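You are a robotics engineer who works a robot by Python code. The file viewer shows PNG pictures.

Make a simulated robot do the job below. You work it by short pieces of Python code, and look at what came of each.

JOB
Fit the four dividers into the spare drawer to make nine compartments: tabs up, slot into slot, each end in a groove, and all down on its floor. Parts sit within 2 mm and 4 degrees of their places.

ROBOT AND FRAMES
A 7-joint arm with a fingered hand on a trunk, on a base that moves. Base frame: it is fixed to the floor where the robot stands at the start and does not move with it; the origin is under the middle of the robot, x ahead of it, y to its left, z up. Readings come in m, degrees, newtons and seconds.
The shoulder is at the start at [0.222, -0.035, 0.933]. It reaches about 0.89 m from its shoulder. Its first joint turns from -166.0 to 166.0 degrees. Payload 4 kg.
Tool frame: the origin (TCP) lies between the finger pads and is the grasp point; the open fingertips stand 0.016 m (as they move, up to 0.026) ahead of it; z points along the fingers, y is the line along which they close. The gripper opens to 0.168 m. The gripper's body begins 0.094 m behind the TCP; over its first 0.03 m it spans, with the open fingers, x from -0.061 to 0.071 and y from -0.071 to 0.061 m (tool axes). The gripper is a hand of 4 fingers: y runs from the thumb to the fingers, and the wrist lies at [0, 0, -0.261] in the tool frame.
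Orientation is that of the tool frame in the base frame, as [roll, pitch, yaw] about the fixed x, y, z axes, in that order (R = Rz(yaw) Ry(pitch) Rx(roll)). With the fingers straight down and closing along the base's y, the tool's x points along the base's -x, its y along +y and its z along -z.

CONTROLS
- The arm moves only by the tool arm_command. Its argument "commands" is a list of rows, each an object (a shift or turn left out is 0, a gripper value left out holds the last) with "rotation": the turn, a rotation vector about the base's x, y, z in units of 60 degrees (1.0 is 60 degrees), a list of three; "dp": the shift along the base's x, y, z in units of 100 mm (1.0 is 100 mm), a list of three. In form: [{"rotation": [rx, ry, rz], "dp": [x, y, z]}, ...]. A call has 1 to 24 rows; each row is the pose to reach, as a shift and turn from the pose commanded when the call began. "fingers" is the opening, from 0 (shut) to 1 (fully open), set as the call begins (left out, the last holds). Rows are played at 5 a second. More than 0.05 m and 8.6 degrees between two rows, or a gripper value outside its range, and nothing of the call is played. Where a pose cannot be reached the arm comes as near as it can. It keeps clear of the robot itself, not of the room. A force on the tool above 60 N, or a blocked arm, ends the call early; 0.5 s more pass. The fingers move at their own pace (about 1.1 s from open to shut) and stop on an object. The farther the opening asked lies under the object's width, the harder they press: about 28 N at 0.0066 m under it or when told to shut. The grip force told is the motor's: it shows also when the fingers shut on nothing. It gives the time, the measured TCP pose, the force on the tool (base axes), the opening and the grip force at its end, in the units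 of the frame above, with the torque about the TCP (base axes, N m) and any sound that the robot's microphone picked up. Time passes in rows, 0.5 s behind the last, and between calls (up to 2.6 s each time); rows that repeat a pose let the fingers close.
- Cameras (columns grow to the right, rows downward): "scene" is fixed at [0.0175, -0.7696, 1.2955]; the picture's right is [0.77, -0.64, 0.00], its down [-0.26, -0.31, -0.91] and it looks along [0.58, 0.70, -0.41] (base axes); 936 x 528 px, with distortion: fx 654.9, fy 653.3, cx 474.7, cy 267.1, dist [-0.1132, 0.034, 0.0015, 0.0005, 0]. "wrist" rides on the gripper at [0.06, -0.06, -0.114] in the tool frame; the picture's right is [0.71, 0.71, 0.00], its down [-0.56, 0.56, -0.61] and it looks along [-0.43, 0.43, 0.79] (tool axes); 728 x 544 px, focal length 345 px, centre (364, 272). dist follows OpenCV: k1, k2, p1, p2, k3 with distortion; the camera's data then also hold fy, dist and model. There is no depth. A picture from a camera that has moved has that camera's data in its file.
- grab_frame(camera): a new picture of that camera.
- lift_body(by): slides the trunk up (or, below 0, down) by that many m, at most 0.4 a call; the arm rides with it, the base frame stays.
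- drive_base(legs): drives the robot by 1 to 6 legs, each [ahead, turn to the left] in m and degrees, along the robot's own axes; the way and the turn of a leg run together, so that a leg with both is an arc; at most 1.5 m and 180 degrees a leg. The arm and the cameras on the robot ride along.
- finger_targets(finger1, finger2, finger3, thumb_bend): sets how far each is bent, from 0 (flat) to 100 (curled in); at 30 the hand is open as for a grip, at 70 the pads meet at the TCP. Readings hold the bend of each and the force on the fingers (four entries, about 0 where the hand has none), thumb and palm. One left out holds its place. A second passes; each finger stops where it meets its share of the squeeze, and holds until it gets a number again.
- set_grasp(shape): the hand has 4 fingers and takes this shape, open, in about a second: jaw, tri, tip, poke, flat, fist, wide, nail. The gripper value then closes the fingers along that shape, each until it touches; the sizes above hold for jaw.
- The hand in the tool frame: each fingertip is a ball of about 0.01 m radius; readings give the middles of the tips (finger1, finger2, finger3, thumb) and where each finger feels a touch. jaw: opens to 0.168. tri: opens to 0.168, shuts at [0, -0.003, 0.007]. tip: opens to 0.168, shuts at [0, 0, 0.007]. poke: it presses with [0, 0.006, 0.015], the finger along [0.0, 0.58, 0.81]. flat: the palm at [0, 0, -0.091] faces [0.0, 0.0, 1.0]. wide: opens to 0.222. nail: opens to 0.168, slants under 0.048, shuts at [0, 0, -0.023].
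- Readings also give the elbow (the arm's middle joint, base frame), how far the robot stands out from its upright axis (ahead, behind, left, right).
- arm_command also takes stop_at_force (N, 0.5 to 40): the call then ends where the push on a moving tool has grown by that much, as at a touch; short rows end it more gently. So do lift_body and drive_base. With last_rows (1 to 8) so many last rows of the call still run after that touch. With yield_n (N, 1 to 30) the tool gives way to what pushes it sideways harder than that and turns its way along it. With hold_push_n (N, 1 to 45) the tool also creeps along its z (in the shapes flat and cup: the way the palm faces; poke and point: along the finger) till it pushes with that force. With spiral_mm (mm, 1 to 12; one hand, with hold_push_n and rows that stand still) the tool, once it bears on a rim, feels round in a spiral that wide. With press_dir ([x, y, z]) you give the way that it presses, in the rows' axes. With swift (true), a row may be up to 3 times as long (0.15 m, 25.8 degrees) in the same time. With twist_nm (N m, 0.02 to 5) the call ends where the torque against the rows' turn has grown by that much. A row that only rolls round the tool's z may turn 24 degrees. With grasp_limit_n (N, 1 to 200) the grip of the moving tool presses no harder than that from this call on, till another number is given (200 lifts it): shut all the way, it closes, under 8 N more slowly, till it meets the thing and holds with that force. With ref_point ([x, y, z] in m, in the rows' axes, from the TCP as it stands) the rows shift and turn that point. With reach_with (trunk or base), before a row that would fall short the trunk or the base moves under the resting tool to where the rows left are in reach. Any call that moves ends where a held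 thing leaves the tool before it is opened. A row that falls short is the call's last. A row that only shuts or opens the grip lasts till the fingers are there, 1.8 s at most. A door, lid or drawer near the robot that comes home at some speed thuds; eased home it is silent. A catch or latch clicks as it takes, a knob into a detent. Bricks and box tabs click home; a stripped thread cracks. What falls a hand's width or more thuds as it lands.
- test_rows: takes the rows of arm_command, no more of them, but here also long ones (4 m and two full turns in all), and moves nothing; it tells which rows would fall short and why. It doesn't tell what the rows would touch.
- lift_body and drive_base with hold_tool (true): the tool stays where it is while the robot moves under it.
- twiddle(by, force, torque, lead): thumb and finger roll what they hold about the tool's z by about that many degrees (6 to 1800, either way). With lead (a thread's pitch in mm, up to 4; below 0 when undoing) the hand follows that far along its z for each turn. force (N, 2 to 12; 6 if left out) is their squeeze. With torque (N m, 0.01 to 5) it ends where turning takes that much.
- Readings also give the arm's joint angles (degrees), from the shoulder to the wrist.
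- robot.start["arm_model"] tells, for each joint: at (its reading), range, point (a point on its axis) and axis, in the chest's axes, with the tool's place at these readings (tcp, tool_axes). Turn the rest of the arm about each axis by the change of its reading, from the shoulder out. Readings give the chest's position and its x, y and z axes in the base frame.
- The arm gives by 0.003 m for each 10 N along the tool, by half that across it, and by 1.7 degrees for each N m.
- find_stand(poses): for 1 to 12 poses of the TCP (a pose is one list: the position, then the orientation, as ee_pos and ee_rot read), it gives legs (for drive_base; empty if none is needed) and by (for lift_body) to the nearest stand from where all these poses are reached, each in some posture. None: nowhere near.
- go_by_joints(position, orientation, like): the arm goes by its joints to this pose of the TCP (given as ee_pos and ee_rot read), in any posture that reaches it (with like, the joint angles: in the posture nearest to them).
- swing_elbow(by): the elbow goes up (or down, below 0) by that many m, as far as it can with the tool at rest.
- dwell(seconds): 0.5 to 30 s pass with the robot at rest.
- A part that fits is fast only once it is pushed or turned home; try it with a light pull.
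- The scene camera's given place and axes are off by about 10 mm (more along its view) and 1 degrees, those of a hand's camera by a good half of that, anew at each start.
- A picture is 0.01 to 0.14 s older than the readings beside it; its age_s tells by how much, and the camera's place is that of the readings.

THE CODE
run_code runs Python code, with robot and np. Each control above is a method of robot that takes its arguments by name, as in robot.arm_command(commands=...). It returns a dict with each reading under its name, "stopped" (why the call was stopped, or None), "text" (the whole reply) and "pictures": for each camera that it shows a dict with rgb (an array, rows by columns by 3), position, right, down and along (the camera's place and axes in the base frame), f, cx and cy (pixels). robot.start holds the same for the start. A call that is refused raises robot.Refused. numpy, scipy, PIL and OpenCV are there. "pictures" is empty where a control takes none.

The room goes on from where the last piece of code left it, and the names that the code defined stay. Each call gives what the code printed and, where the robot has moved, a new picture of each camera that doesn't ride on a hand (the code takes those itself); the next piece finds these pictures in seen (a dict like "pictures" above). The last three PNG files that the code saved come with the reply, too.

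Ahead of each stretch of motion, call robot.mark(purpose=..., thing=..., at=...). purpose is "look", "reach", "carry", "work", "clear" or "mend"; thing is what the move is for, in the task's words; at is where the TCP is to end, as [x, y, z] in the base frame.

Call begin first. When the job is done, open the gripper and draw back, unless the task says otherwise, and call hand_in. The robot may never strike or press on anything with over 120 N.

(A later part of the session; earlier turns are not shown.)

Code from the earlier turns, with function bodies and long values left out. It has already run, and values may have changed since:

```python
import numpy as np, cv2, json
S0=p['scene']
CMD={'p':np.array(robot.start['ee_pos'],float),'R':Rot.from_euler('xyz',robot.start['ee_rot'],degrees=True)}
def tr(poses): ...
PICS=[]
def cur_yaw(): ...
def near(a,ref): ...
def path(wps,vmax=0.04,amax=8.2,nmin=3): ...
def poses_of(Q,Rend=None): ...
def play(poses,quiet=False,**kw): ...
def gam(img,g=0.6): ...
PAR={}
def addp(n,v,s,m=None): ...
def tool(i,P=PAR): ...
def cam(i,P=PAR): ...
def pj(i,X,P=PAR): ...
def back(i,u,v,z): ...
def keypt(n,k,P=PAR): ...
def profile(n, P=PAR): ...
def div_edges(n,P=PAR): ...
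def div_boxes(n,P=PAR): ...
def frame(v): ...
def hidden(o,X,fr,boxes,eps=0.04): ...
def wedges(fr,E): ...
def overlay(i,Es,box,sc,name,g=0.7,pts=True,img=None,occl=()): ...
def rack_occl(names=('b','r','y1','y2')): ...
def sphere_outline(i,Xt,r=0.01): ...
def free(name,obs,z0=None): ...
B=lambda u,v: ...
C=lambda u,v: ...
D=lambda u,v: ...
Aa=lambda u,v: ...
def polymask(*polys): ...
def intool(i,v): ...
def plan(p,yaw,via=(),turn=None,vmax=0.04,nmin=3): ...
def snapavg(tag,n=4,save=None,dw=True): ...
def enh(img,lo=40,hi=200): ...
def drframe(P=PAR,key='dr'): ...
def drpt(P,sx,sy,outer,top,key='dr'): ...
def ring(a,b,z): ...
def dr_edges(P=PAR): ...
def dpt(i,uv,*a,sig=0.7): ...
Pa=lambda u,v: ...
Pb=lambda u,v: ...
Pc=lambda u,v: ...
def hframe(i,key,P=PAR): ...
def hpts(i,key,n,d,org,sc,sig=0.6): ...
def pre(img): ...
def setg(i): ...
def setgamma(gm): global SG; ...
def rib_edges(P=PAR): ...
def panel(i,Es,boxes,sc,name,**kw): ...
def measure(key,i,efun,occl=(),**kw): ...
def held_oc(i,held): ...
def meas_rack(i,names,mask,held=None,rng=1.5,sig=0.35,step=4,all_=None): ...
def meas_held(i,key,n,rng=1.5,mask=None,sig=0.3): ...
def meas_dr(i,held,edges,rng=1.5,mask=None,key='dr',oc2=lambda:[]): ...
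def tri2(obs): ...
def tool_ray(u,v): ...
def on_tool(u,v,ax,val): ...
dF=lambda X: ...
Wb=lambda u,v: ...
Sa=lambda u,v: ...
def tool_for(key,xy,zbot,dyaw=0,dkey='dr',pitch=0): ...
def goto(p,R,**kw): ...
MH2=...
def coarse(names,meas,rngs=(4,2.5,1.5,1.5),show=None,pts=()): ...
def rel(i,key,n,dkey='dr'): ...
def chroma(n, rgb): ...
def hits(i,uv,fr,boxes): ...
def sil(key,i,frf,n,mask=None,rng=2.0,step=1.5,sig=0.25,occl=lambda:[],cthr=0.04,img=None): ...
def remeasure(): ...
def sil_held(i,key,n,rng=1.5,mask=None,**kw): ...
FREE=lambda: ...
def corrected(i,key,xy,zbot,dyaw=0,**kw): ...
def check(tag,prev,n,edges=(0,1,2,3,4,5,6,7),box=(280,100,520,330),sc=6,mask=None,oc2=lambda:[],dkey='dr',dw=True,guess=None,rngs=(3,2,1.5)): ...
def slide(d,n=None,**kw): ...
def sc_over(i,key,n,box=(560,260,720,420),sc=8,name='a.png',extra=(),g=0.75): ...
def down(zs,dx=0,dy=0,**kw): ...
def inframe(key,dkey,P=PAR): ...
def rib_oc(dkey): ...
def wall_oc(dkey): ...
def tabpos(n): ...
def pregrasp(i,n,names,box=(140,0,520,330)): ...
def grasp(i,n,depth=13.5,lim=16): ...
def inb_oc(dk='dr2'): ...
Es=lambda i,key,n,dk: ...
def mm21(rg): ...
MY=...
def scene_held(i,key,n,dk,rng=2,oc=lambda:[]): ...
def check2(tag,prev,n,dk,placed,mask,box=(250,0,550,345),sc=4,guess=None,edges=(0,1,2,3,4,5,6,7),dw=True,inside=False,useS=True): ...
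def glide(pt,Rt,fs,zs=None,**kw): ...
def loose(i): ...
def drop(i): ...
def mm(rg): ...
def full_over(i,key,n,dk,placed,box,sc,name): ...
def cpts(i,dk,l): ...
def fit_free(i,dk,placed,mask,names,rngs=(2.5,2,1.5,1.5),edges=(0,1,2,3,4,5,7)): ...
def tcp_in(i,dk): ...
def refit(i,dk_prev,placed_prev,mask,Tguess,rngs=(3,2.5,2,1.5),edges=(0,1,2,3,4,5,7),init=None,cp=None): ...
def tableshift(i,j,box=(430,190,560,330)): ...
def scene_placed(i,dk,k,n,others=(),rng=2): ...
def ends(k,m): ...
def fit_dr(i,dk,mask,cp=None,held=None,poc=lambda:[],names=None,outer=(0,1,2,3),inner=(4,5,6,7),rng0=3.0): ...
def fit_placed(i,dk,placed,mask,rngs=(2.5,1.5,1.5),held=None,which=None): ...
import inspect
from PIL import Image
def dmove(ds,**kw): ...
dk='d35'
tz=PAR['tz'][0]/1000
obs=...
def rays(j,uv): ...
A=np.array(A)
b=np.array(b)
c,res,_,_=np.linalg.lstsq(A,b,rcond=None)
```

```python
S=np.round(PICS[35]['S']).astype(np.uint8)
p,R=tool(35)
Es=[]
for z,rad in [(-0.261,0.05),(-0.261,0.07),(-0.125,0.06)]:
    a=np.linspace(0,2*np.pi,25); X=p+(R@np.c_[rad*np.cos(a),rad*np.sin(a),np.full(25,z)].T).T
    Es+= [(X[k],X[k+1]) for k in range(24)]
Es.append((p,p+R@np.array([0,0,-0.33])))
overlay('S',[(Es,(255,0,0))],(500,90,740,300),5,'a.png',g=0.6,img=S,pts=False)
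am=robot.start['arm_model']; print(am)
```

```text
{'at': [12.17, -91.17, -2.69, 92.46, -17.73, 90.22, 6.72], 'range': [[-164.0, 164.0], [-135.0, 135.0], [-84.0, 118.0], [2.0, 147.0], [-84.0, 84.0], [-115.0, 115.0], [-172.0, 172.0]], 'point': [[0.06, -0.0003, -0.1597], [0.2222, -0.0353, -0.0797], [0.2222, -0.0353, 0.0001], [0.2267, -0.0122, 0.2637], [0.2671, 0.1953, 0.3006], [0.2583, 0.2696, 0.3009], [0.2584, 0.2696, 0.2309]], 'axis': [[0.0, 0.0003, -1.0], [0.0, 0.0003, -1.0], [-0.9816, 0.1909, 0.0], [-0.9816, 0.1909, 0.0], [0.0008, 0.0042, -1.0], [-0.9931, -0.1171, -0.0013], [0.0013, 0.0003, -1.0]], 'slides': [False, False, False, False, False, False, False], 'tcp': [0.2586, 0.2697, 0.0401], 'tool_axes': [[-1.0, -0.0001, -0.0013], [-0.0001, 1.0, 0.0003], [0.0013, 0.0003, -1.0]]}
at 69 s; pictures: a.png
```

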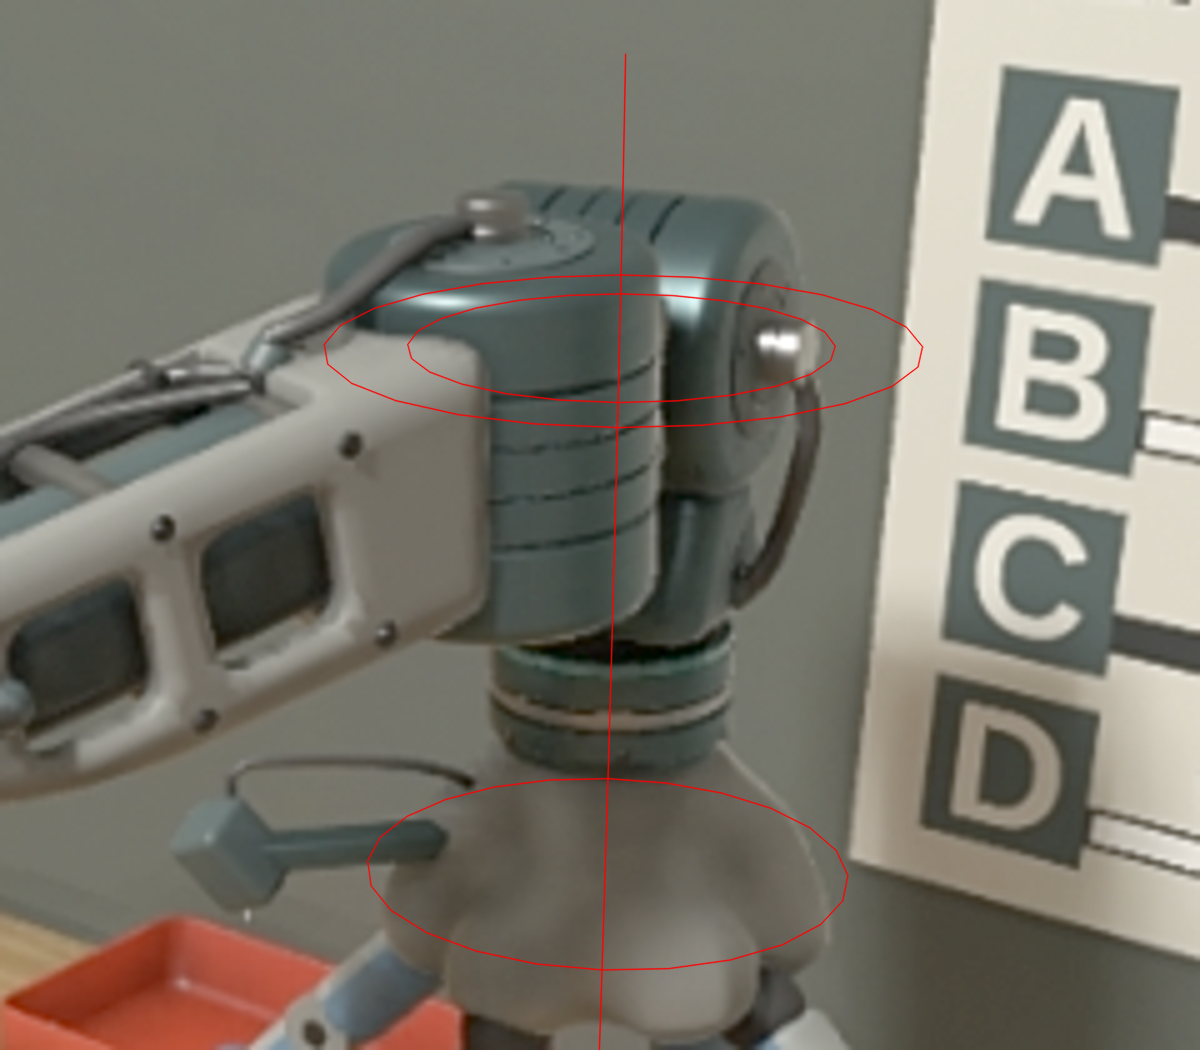

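```python
u=np.array([np.cos(np.radians(65.5)),np.sin(np.radians(65.5)),0])
pg=tabpos('y2')-0.004*u+np.array([-0.001,0.0005,0.046])
print(pg)
robot.mark(purpose='clear',thing='long divider',at=[0.650,-0.3247,0.897])
r=dmove([(0,0,6),(0,0,22),(-1,2,48)])
robot.mark(purpose='reach',thing='second long divider',at=[float(x) for x in pg])
P=plan(pg,65.4,via=[((0.642,-0.25,0.925),0.1),((0.635,-0.03,0.935),0.5),((0.655,0.17,0.915),0.95)])
print(len(P),tr(P))
```

```text
[0.6773 0.2358 0.8831]
{'stopped': None, 'time_s': 69.8, 'ee_pos': [0.6507, -0.3254, 0.8955], 'ee_rot': [178.0, 1.7, 97.2], 'contact_force': [0.6, -0.1, 0.1], 'moment': [-0.02, -0.02, -0.04], 'finger_gap': 0.1111, 'finger_force': 0.1, 'bend': [5.0, 68.0, 4.0, 68.0], 'finger forces': [0.0, 0.0, 0.0, 0.1, 0.1, 0.1], 'joint angles': [80.3, -101.3, 71.1, 14.8, -28.8, 91.7, 7.8], 'chest position': [0.1338, -0.0416, 1.0503]}
EXTRA ["joints allow a turn about the tool's z of: [180.0, -230.0]"]
17 every row is in reach
fingertips at the last pose, as now bent (base frame): [[0.729, 0.348, 0.895], [0.69, 0.229, 0.876], [0.626, 0.122, 0.897], [0.665, 0.241, 0.876]]
at 70 s; pictures: scene
```

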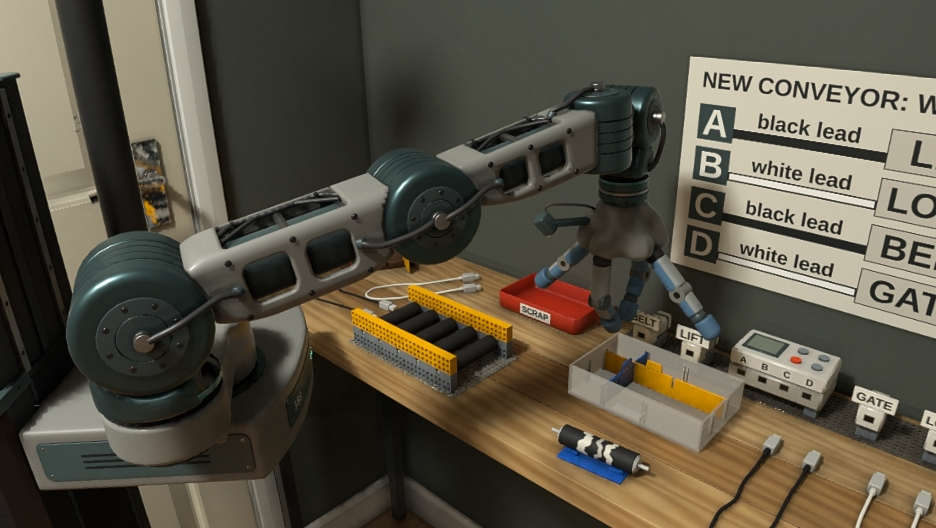

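```python
i=snapavg('after y1',dw=False,save='b.png'); setg(i)
r=play(P,fingers=0.055); print(r['fingertips'])
i=snapavg('pre y2',dw=False,save='c.png'); setg(i)
pregrasp(i,'y2',['y2','r'])
```

```text
pic 36 after y1
{'stopped': None, 'time_s': 73.7, 'ee_pos': [0.6767, 0.2365, 0.8827], 'ee_rot': [-179.9, 0.6, 65.8], 'contact_force': [0.1, -0.4, 0.0], 'moment': [0.01, -0.01, 0.01], 'finger_gap': 0.0091, 'finger_force': 0.0, 'bend': [5.0, 68.0, 4.0, 68.0], 'finger forces': [0.0, 0.0, 0.1, 0.0, 0.0, 0.0], 'joint angles': [0.6, -83.8, 70.8, 17.6, -0.9, 92.1, 73.7], 'chest position': [0.1346, -0.0407, 1.0476]}
EXTRA ["joints allow a turn about the tool's z of: [170.0, -310.0]"]
[[0.1241, 0.0, -0.0124], [0.0004, 0.0143, 0.0068], [-0.1249, -0.0002, -0.0134], [-0.0004, -0.0145, 0.0076]]
pic 37 pre y2
chi2/n 1.22 n 242 it 5
chi2/n 0.87 n 246 it 3
chi2/n 0.86 n 247 it 1
T37 [-0.77 -0.06 -0.22 -0.07 -0.02 -0.07] +- [0.06 0.06 0.06 0.06 0.05 0.02]
tab in tool [ 5.0494  2.7836 45.9679] [179.76     0.6831   0.1588]
actual-cmd [-1.7333  0.1776  0.0242]
at 74 s; pictures: scene, b.png, c.png, a.png
```

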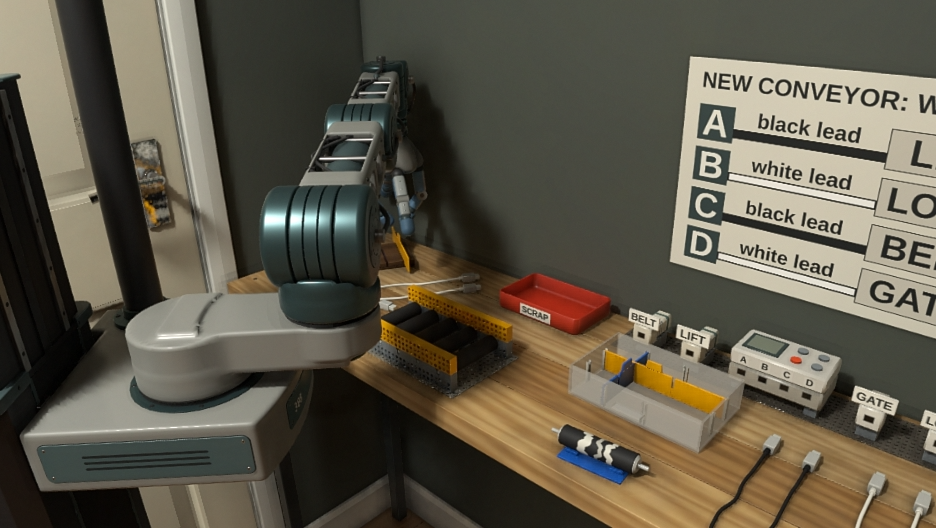

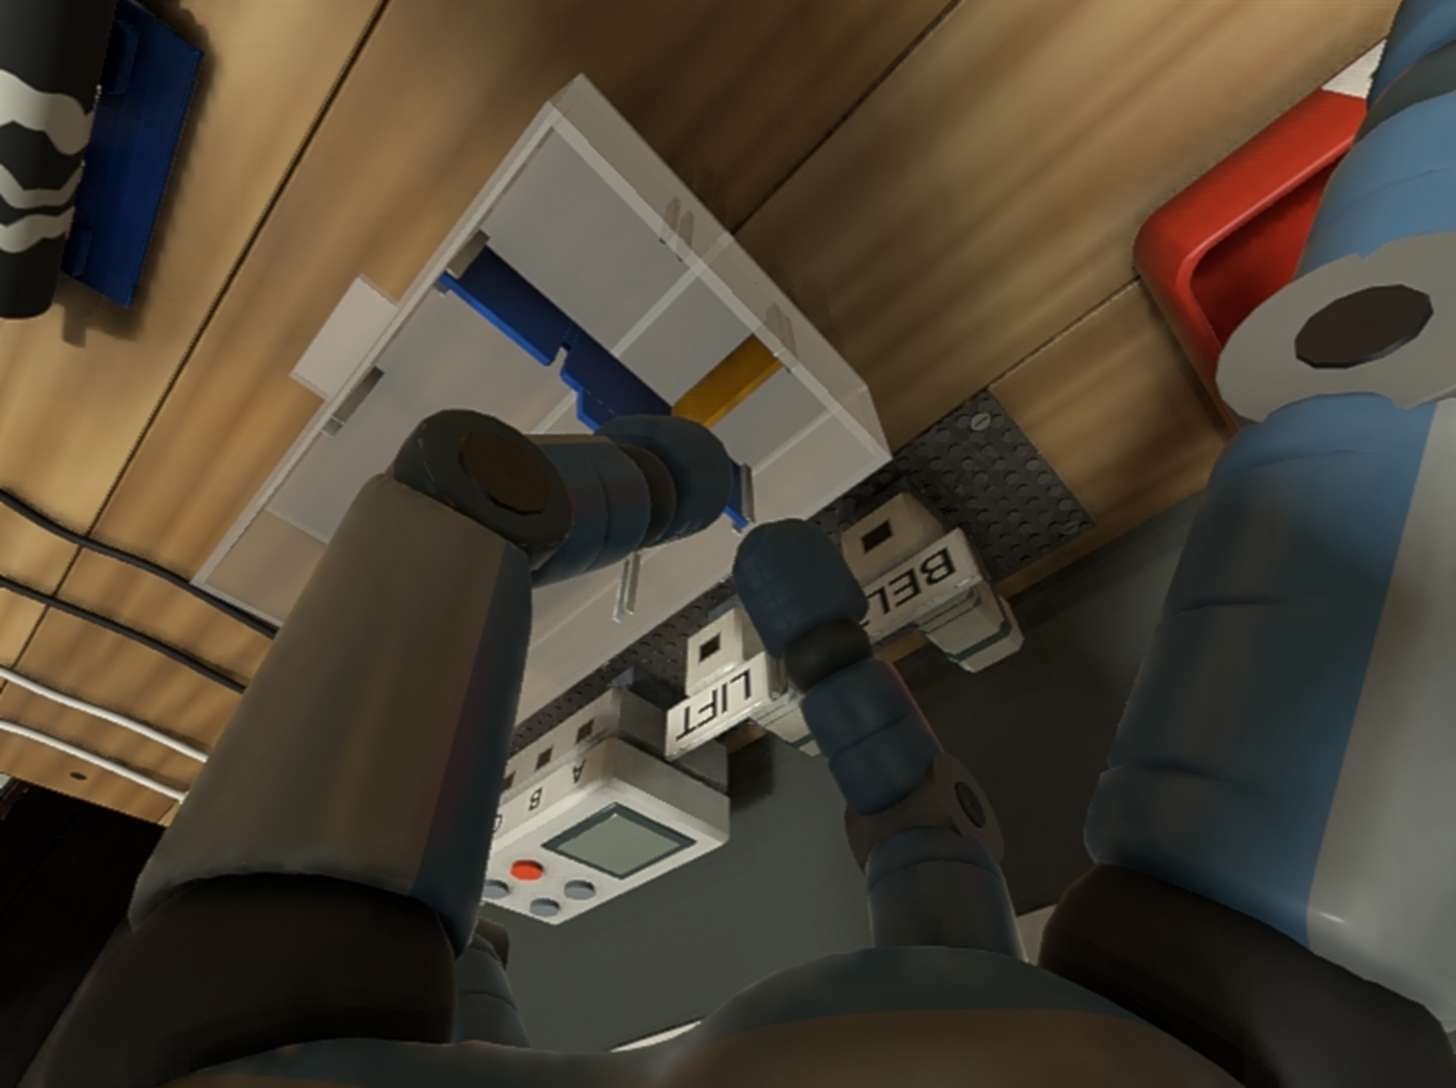

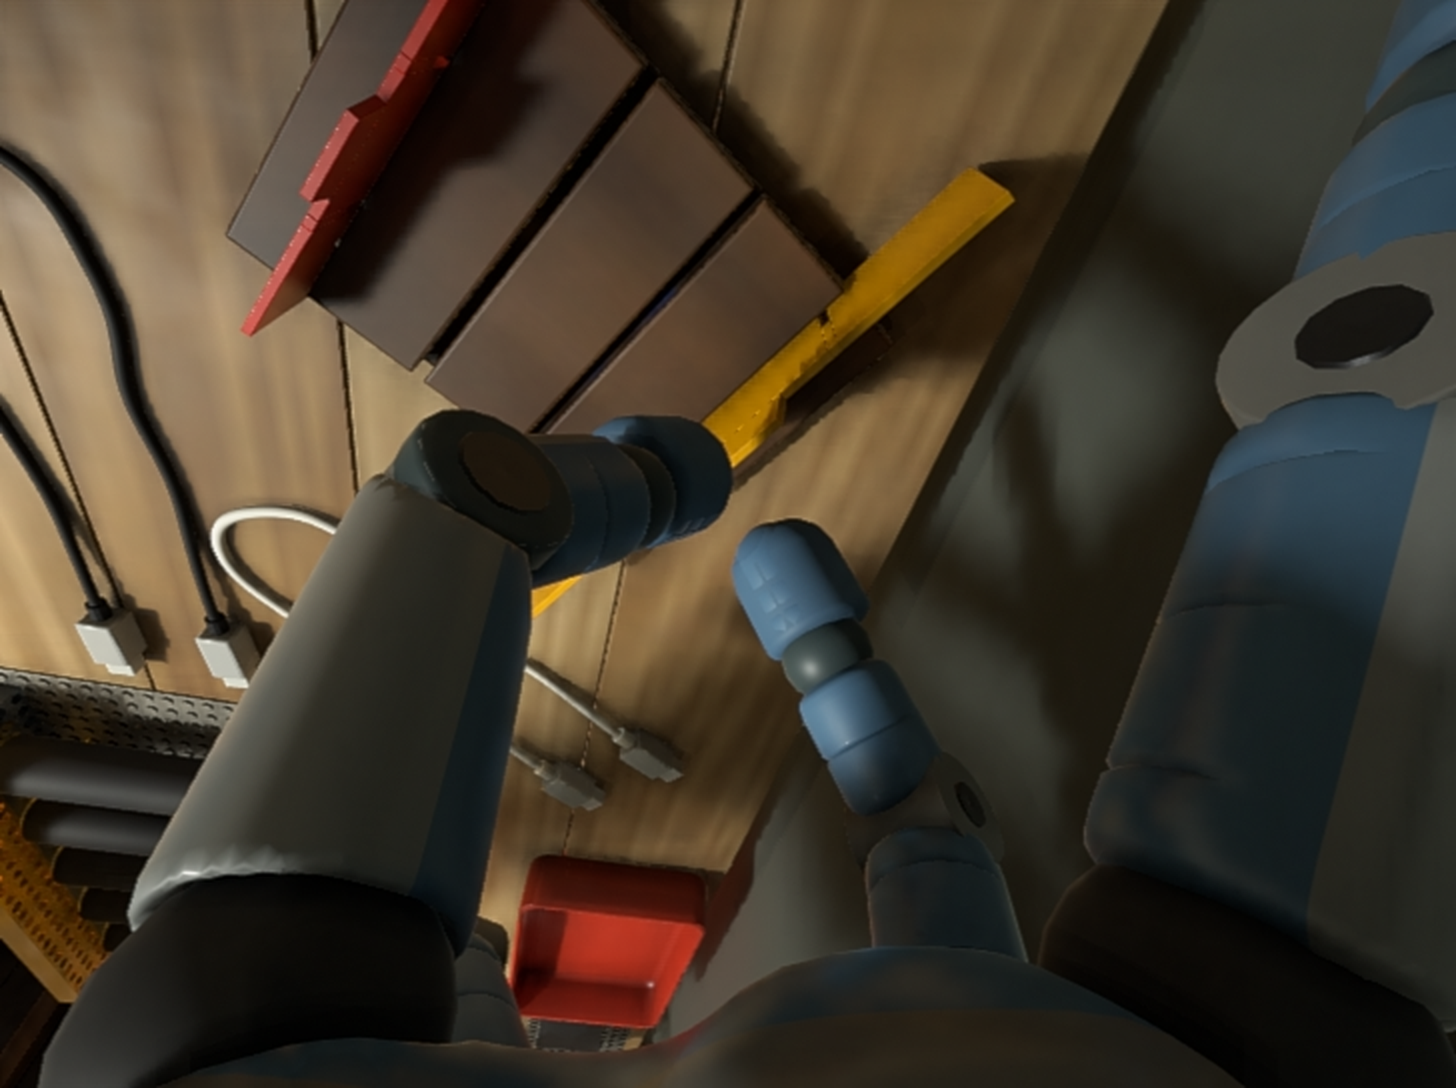

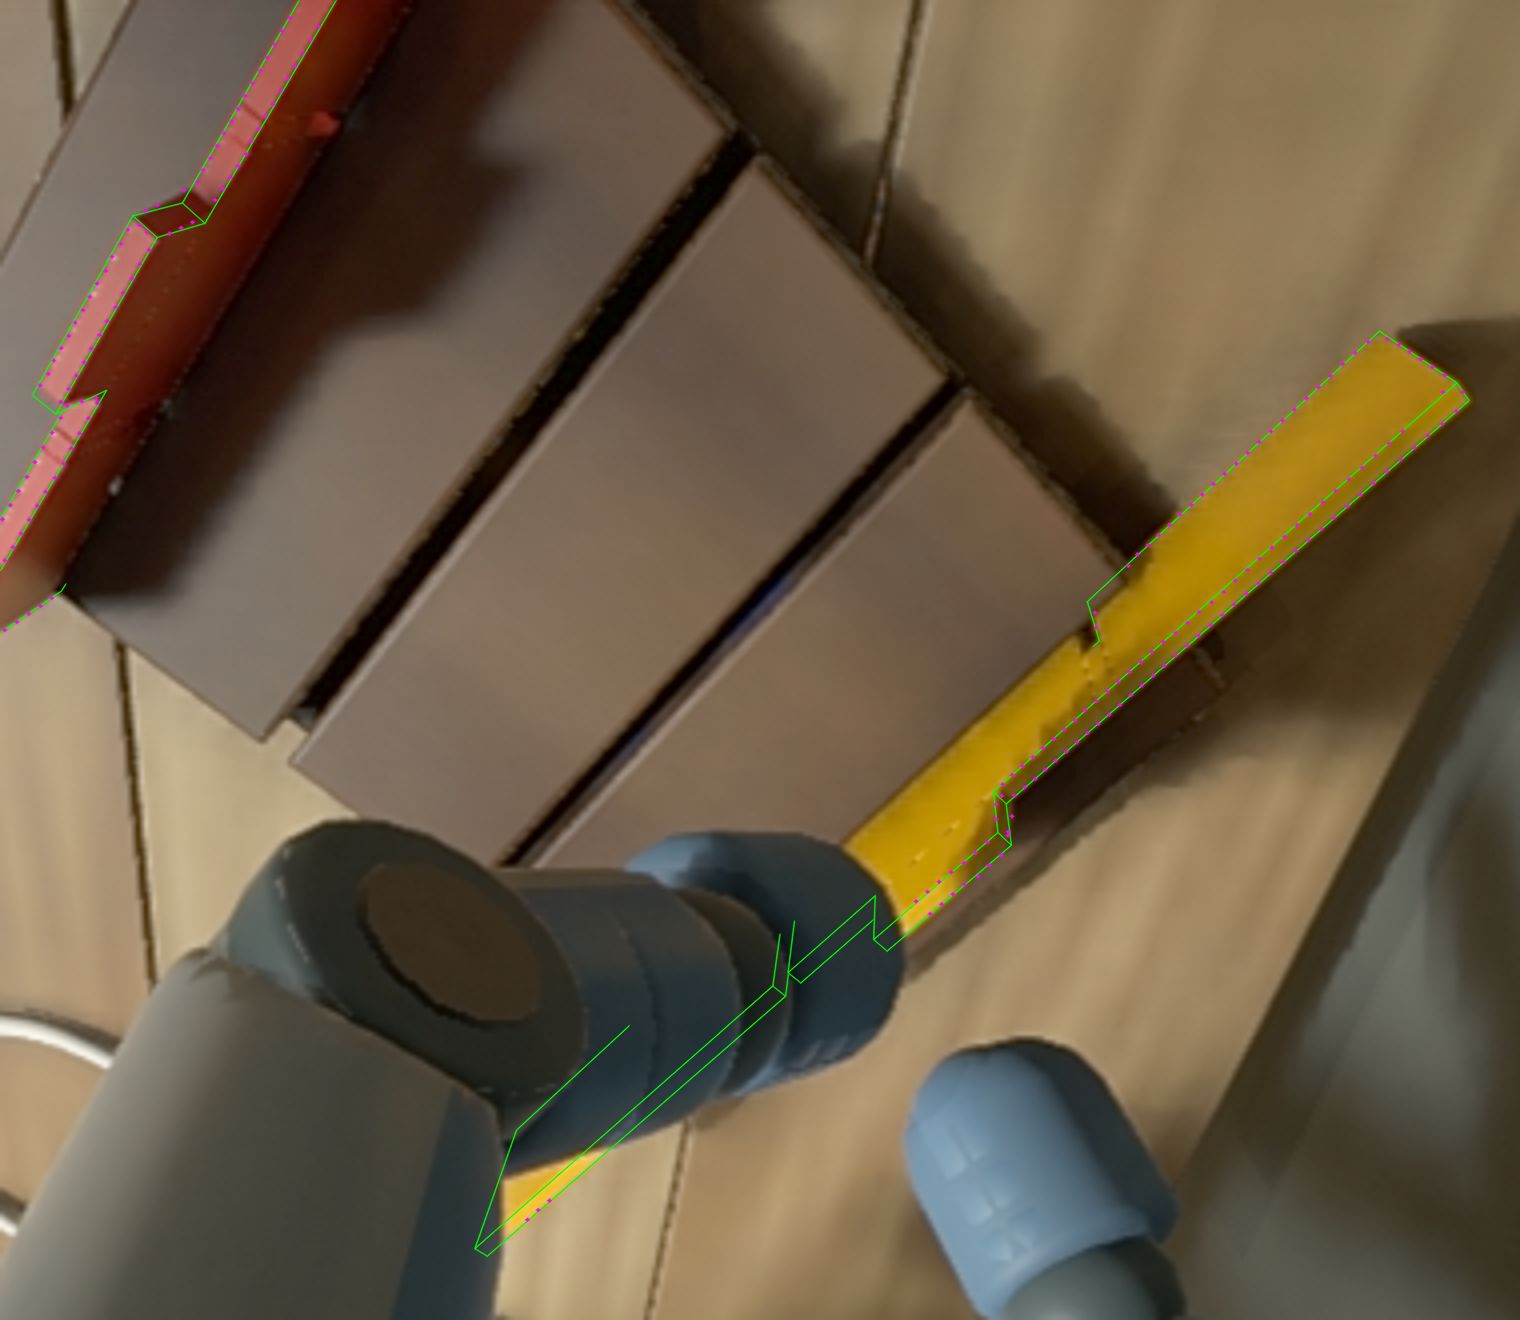

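```python
def grasp2(i,n,depth=13.5,lim=16,along=0.0):
    p,R=tool(i); want=tabpos(n)+[0,0,depth/1000]-R@np.array([along/1000,0.001,0]); tgt=CMD['p']+want-p; p0=CMD['p'].copy()
    robot.mark(purpose='reach',thing={'y2':'second long divider','r':'red short divider'}[n],at=[float(x) for x in want])
    fs=[(.5,.12),(.9,.27),(1,.42),(1,.57),(1,.72),(1,.86),(1,.95),(1,1)]
    r=play([(np.r_[p0[:2]+(tgt-p0)[:2]*a,p0[2]+(tgt-p0)[2]*b],CMD['R']) for a,b in fs],stop_at_force=4)
    print('want',want)
    if r['stopped']: return r
    r=play([(CMD['p'],CMD['R'])],fingers=0,grasp_limit_n=lim); print(r['fingertips']); return r
r=grasp2(i,'y2',depth=14.0,along=2.5)
i=snapavg('y2 pinched',dw=False,save='a.png'); setg(i)
```

```text
{'stopped': None, 'time_s': 75.9, 'ee_pos': [0.6799, 0.2357, 0.8506], 'ee_rot': [-179.8, 0.5, 65.4], 'contact_force': [-0.2, -0.5, -0.4], 'moment': [0.03, 0.01, 0.03], 'finger_gap': 0.0091, 'finger_force': 0.1, 'bend': [5.0, 68.0, 4.0, 68.0], 'finger forces': [0.0, 0.0, 0.0, 0.0, 0.1, 0.1], 'joint angles': [2.3, -85.4, 75.3, 22.1, -0.1, 83.1, 73.2], 'chest position': [0.1343, -0.0417, 1.081]}
EXTRA ["joints allow a turn about the tool's z of: [170.0, -310.0]"]
want [0.6781 0.2371 0.8511]
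{'stopped': None, 'time_s': 76.8, 'ee_pos': [0.68, 0.2357, 0.8508], 'ee_rot': [-179.9, 0.4, 65.4], 'contact_force': [0.5, -0.6, 0.1], 'moment': [-0.02, -0.02, -0.01], 'finger_gap': 0.0, 'finger_force': 16.2, 'bend': [8.0, 71.0, 7.0, 71.0], 'finger forces': [0.1, 11.0, 0.0, 0.0, 10.9, 0.1], 'joint angles': [2.3, -85.5, 75.2, 22.1, -0.1, 83.1, 73.3], 'chest position': [0.1344, -0.0417, 1.0809]}
EXTRA ['mean force: [-0.38, 0.09, 0.15]', 'touch: [-, [0.0004, 0.0013, 0.0059], -, [0.0, -0.0006, 0.0056]]', "joints allow a turn about the tool's z of: [170.0, -310.0]"]
[[0.1209, 0.0, -0.0097], [-0.0002, 0.0078, 0.0057], [-0.1208, -0.0004, -0.0095], [0.0004, -0.0082, 0.0073]]
pic 38 y2 pinched
at 77 s; pictures: scene, a.png
```

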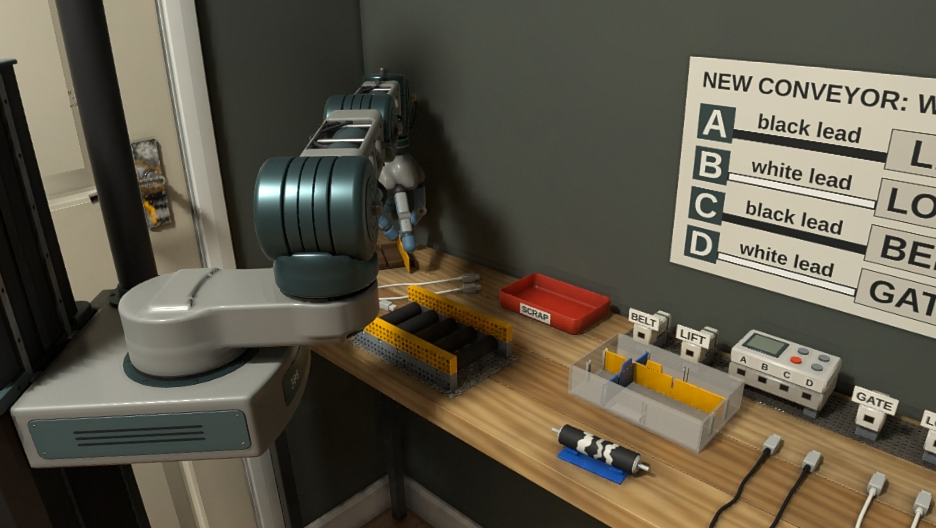

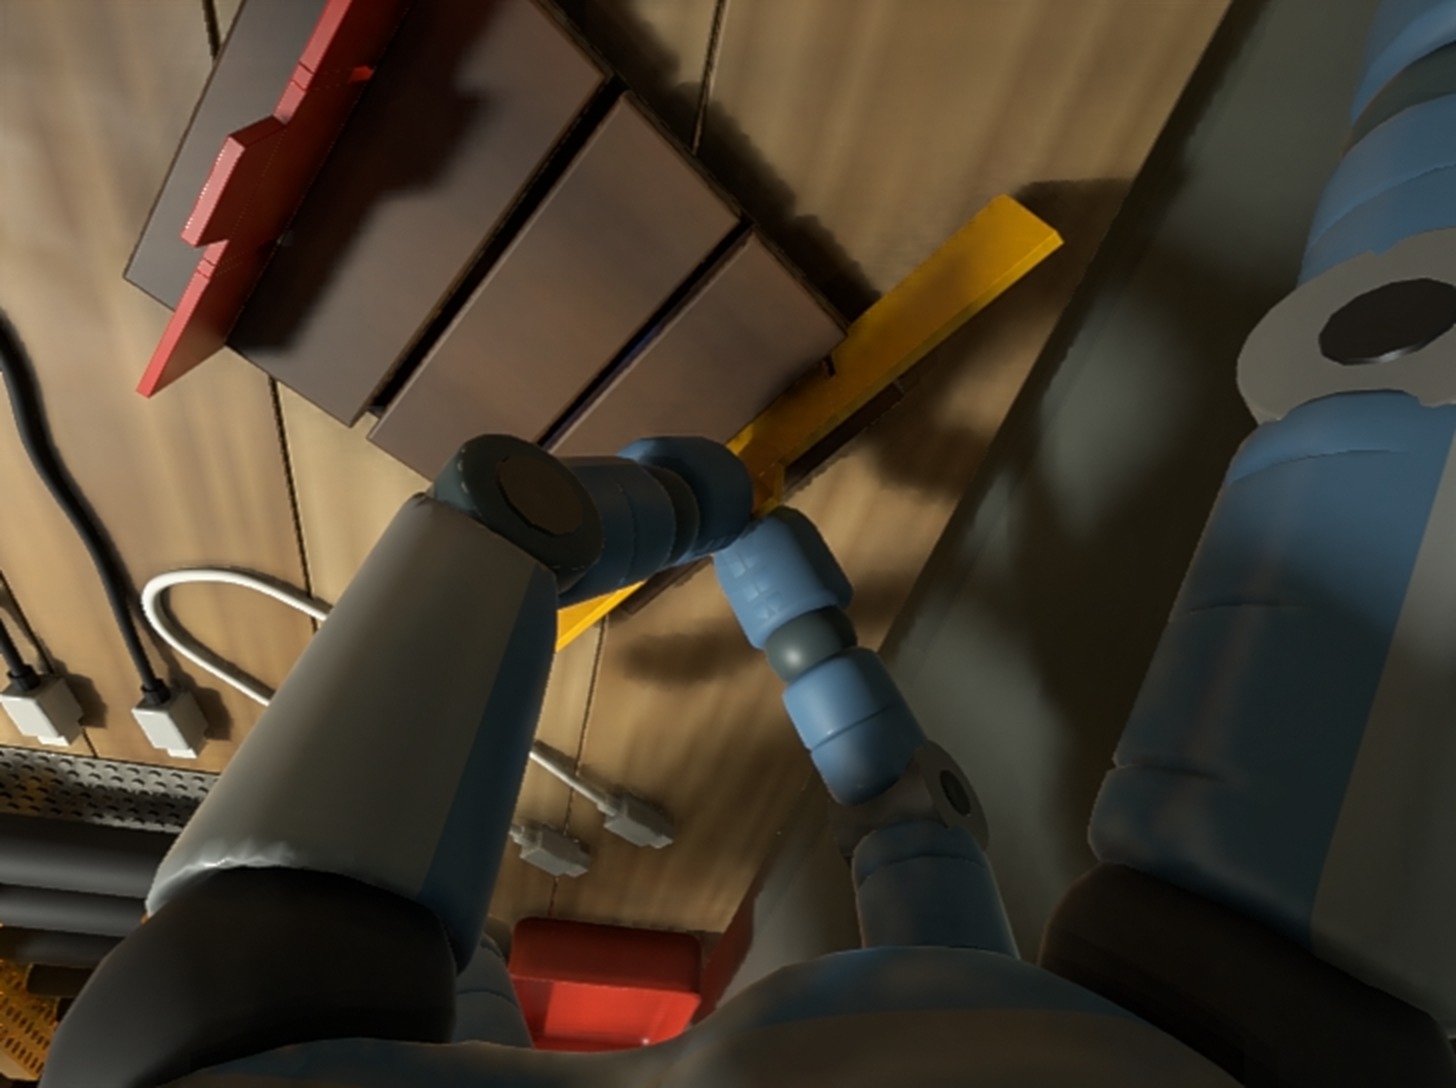

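```python
robot.mark(purpose='carry',thing='second long divider',at=[0.679,0.236,0.906])
p0=CMD['p'].copy()
r=play([(p0+np.array([0,0,z/1000]),CMD['R']) for z in (3,9,18,30,44,55)]); print(r['fingertips'],r.get('touch'))
i=snapavg('y2 lifted',dw=False,save='b.png'); setg(i)
addp('hy2',[10.7,1.0,-13.5,-1,0.5,0],[2,1.5,1.5,2,2,1])
coarse(['hy2'],lambda rg: (sil_held(i,'hy2','y1',rng=rg,mask=MY,cthr=0.025),[('hy2',i)])[1],(4,3,2,1.5))
overlay(i,[(wedges(hframe(i,'hy2'),div_edges('y1')),(255,0,0))],(250,60,560,345),4,'a.png',g=0.8)
```

```text
{'stopped': None, 'time_s': 78.4, 'ee_pos': [0.6797, 0.2372, 0.9058], 'ee_rot': [-179.9, 0.4, 65.4], 'contact_force': [0.3, 0.3, 0.1], 'moment': [-0.01, -0.01, 0.01], 'finger_gap': 0.0, 'finger_force': 15.6, 'bend': [27.0, 71.0, 26.0, 71.0], 'finger forces': [0.0, 13.9, 0.0, 0.0, 14.0, 0.1], 'joint angles': [0.6, -83.8, 69.9, 23.2, -0.1, 87.3, 73.3], 'chest position': [0.1337, -0.041, 1.0897]}
EXTRA ['touch: [-, [0.0003, 0.0008, 0.0057], -, [-0.0007, -0.0005, 0.0069]]', "joints allow a turn about the tool's z of: [170.0, -310.0]"]
[[0.0987, -0.0003, 0.005], [-0.0002, 0.0078, 0.0057], [-0.0978, -0.0002, 0.005], [0.0004, -0.0082, 0.0073]] [None, [0.0003, 0.0008, 0.0057], None, [-0.0007, -0.0005, 0.0069]]
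pic 39 y2 lifted
chi2/n 1.31 n 74 it 8
chi2/n 1.18 n 69 it 3
chi2/n 1.22 n 75 it 2
chi2/n 0.98 n 69 it 2
hy2 [ 10.15   0.29 -11.82  -0.56   0.67  -0.42] +- [0.18 0.37 0.74 0.11 0.43 0.22]
at 78 s; pictures: scene, b.png, a.png
```

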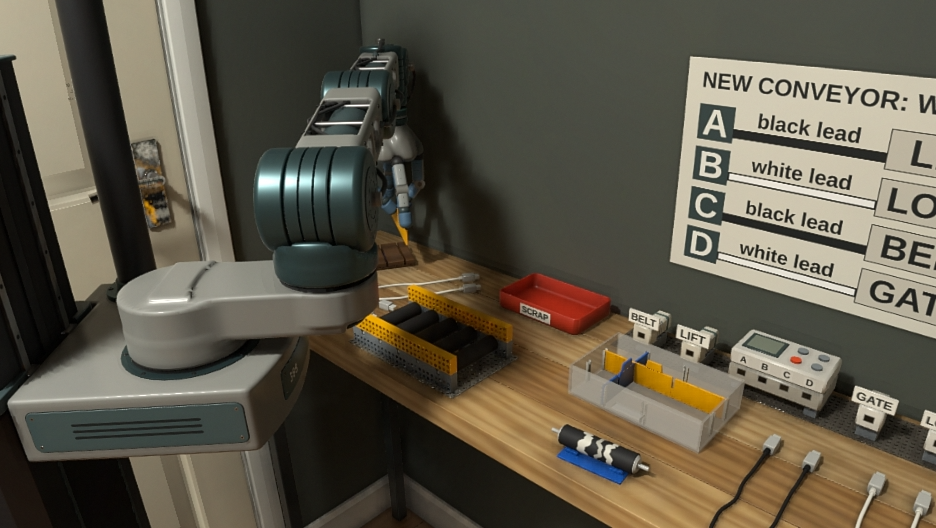

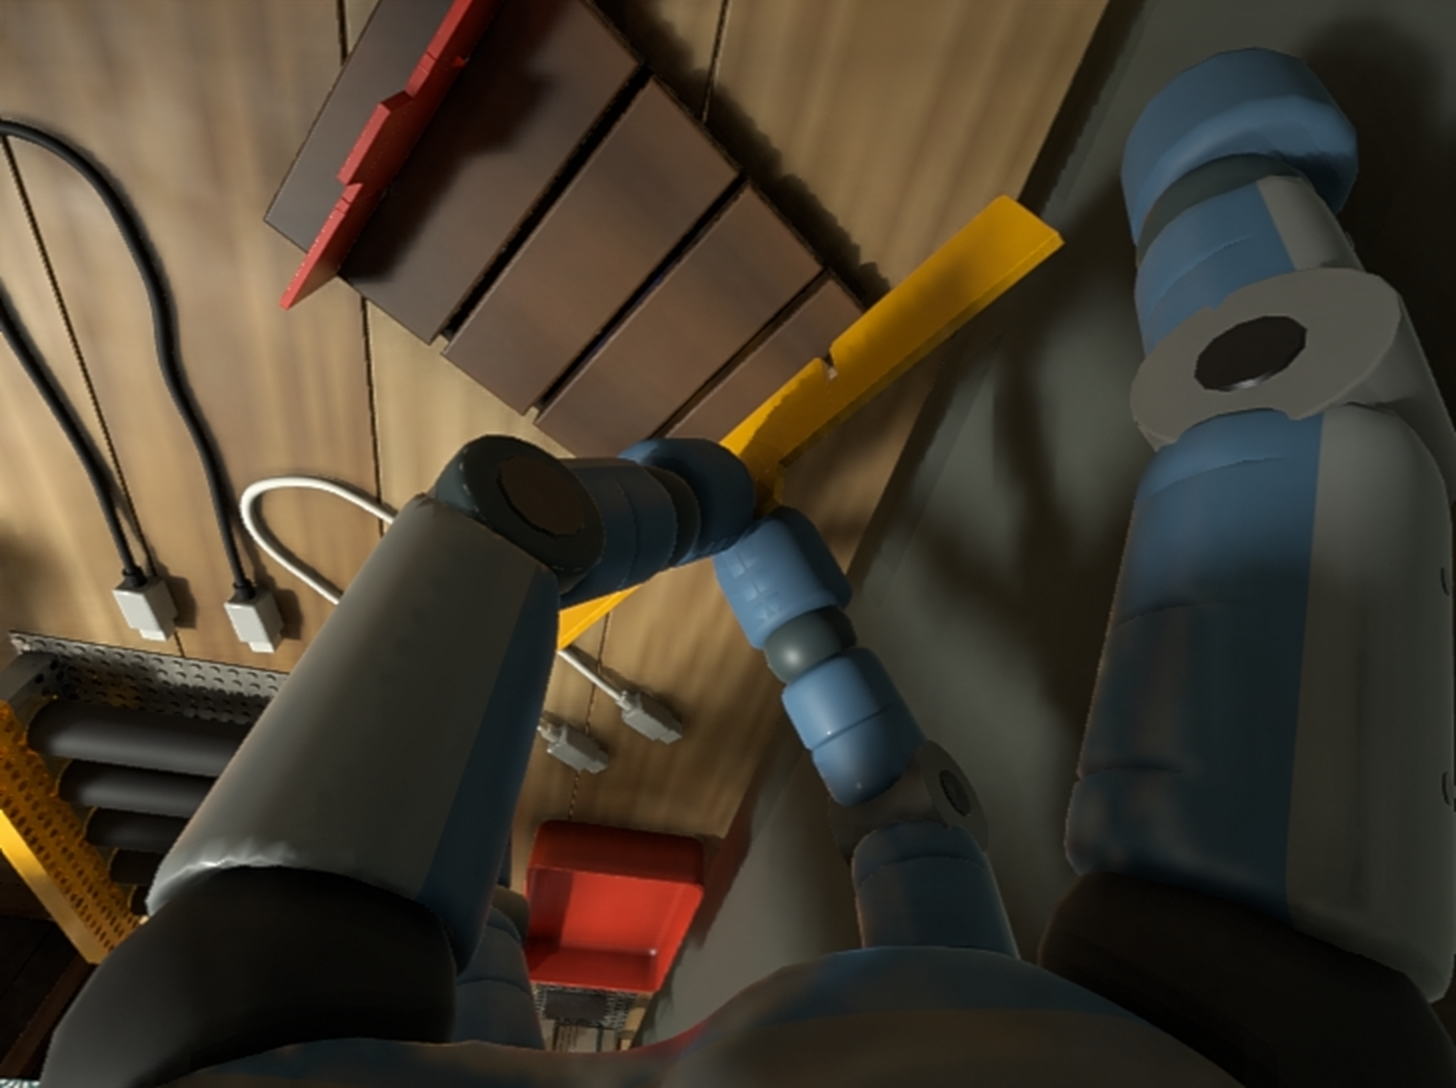

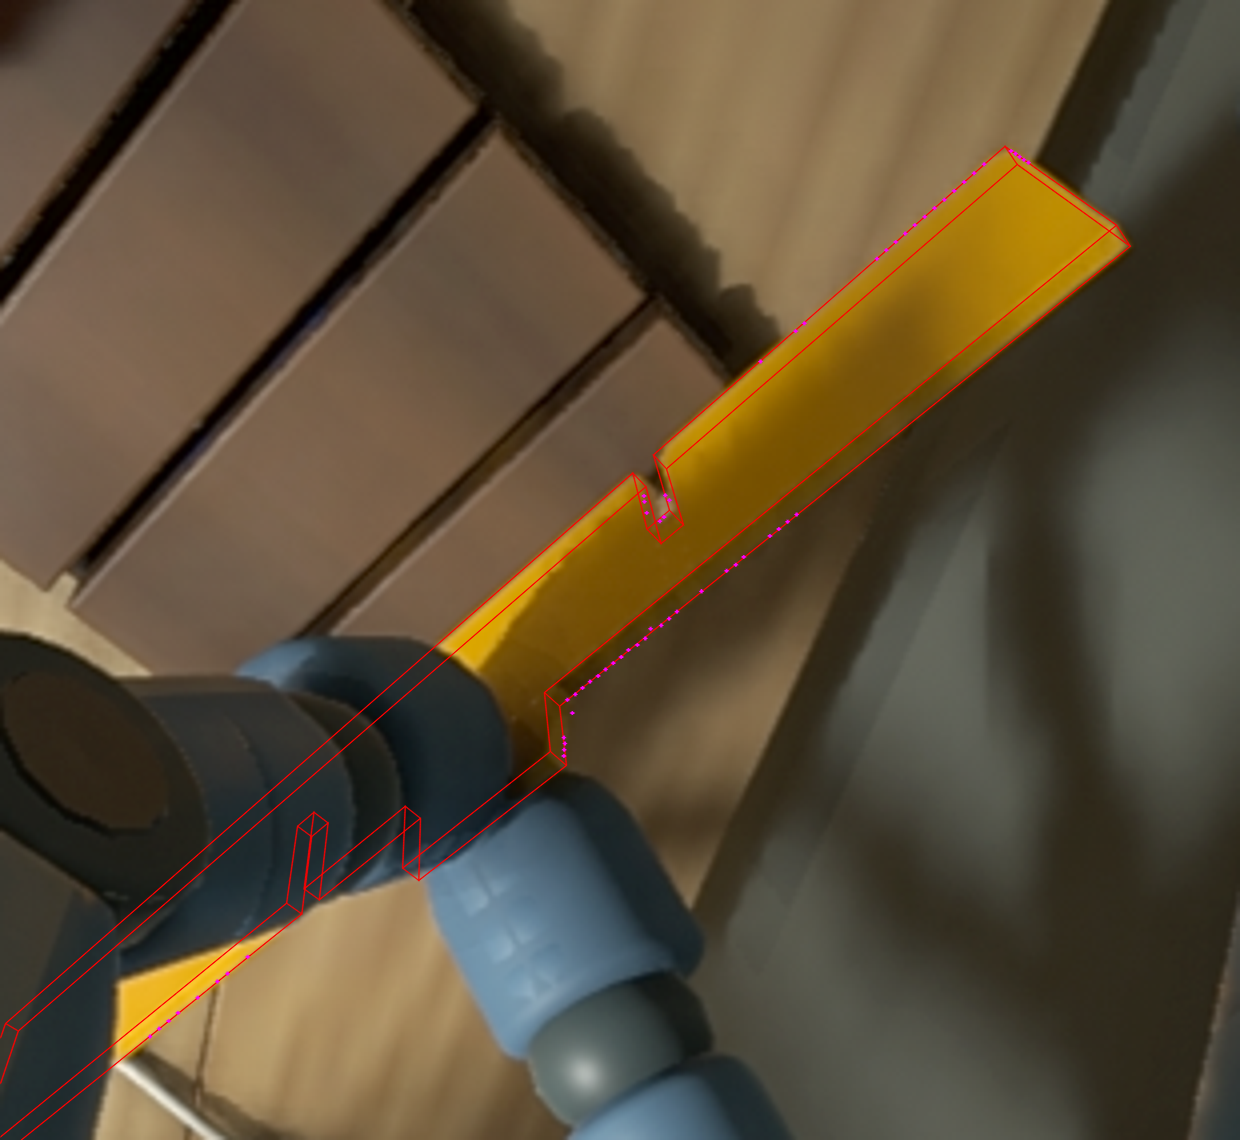

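```python
PAR['T38']=PAR['T37'].copy()
def mm38(rg):
    meas_rack(38,['y2','r'],MY|MH2,rng=rg); return [('rack',q,38) for q in ['y2','r']]
coarse(['T38'],mm38,(3,2,1.5,1.5)); print(intool(38,PAR['rack_y2']))
pt,Rt=tool_for('hy2',(-20,0),57,dyaw=-90,dkey=dk); print(pt,Rt.as_euler('xyz',degrees=True))
yaw=Rt.as_euler('xyz',degrees=True)[2]
y0=cur_yaw(); d=near(yaw,y0)-y0
Q=path([((0.655,0.17,0.935),0.1*d),((0.615,-0.06,0.945),0.55*d),((0.617,-0.31,0.928),0.97*d),(pt,d)],vmax=0.04)
P=poses_of(Q,Rt); print(len(P),tr(P))
```

```text
chi2/n 3.32 n 178 it 4
chi2/n 2.22 n 200 it 4
chi2/n 2.13 n 198 it 2
chi2/n 2.10 n 198 it 1
T38 [-0.93  0.48  0.81  0.09 -0.04 -0.19] +- [0.04 0.04 0.07 0.05 0.06 0.02]
(array([-10.2704,   0.1549,  14.8097]), array([179.6225,   0.316 ,  -0.3448]))
[ 0.6186 -0.3864  0.9007] [179.4445   0.6757  96.3328]
19 every row is in reach
fingertips at the last pose, as now bent (base frame): [[0.608, -0.29, 0.894], [0.627, -0.386, 0.895], [0.63, -0.484, 0.898], [0.611, -0.388, 0.895]]
at 78 s; pictures: scene
```

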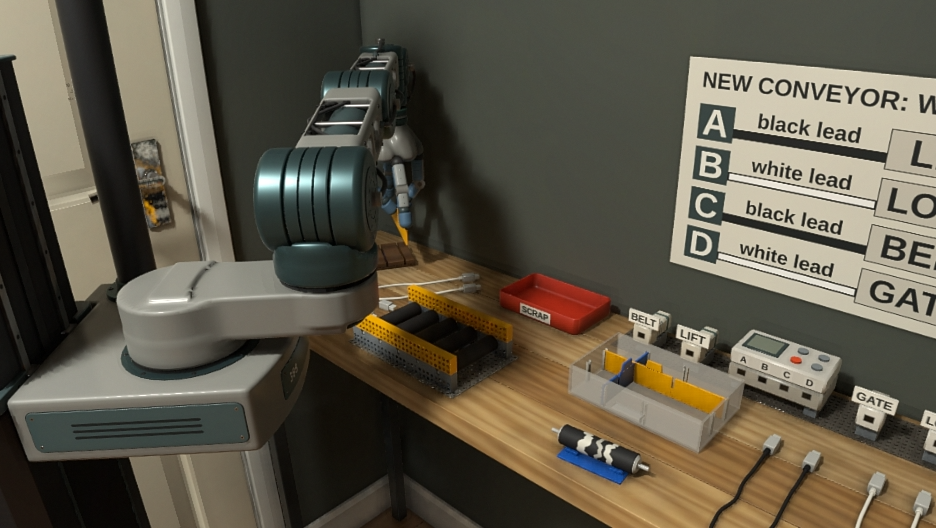

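```python
overlay(38,[(wedges(frame(PAR['rack_'+q]),div_edges(q)),(0,255,0)) for q in ['y2','r']],(50,0,550,345),3,'a.png',occl=rack_occl(['y2','r']))
print(PAR['mount'],PAR['scene'])
```

```text
[-0.4178 -1.0994  0.1989  0.0497  0.4485  0.2046] [ -0.6287 -11.6433   4.4972   0.8056   0.4638  -0.9074]
at 78 s; pictures: a.png
```

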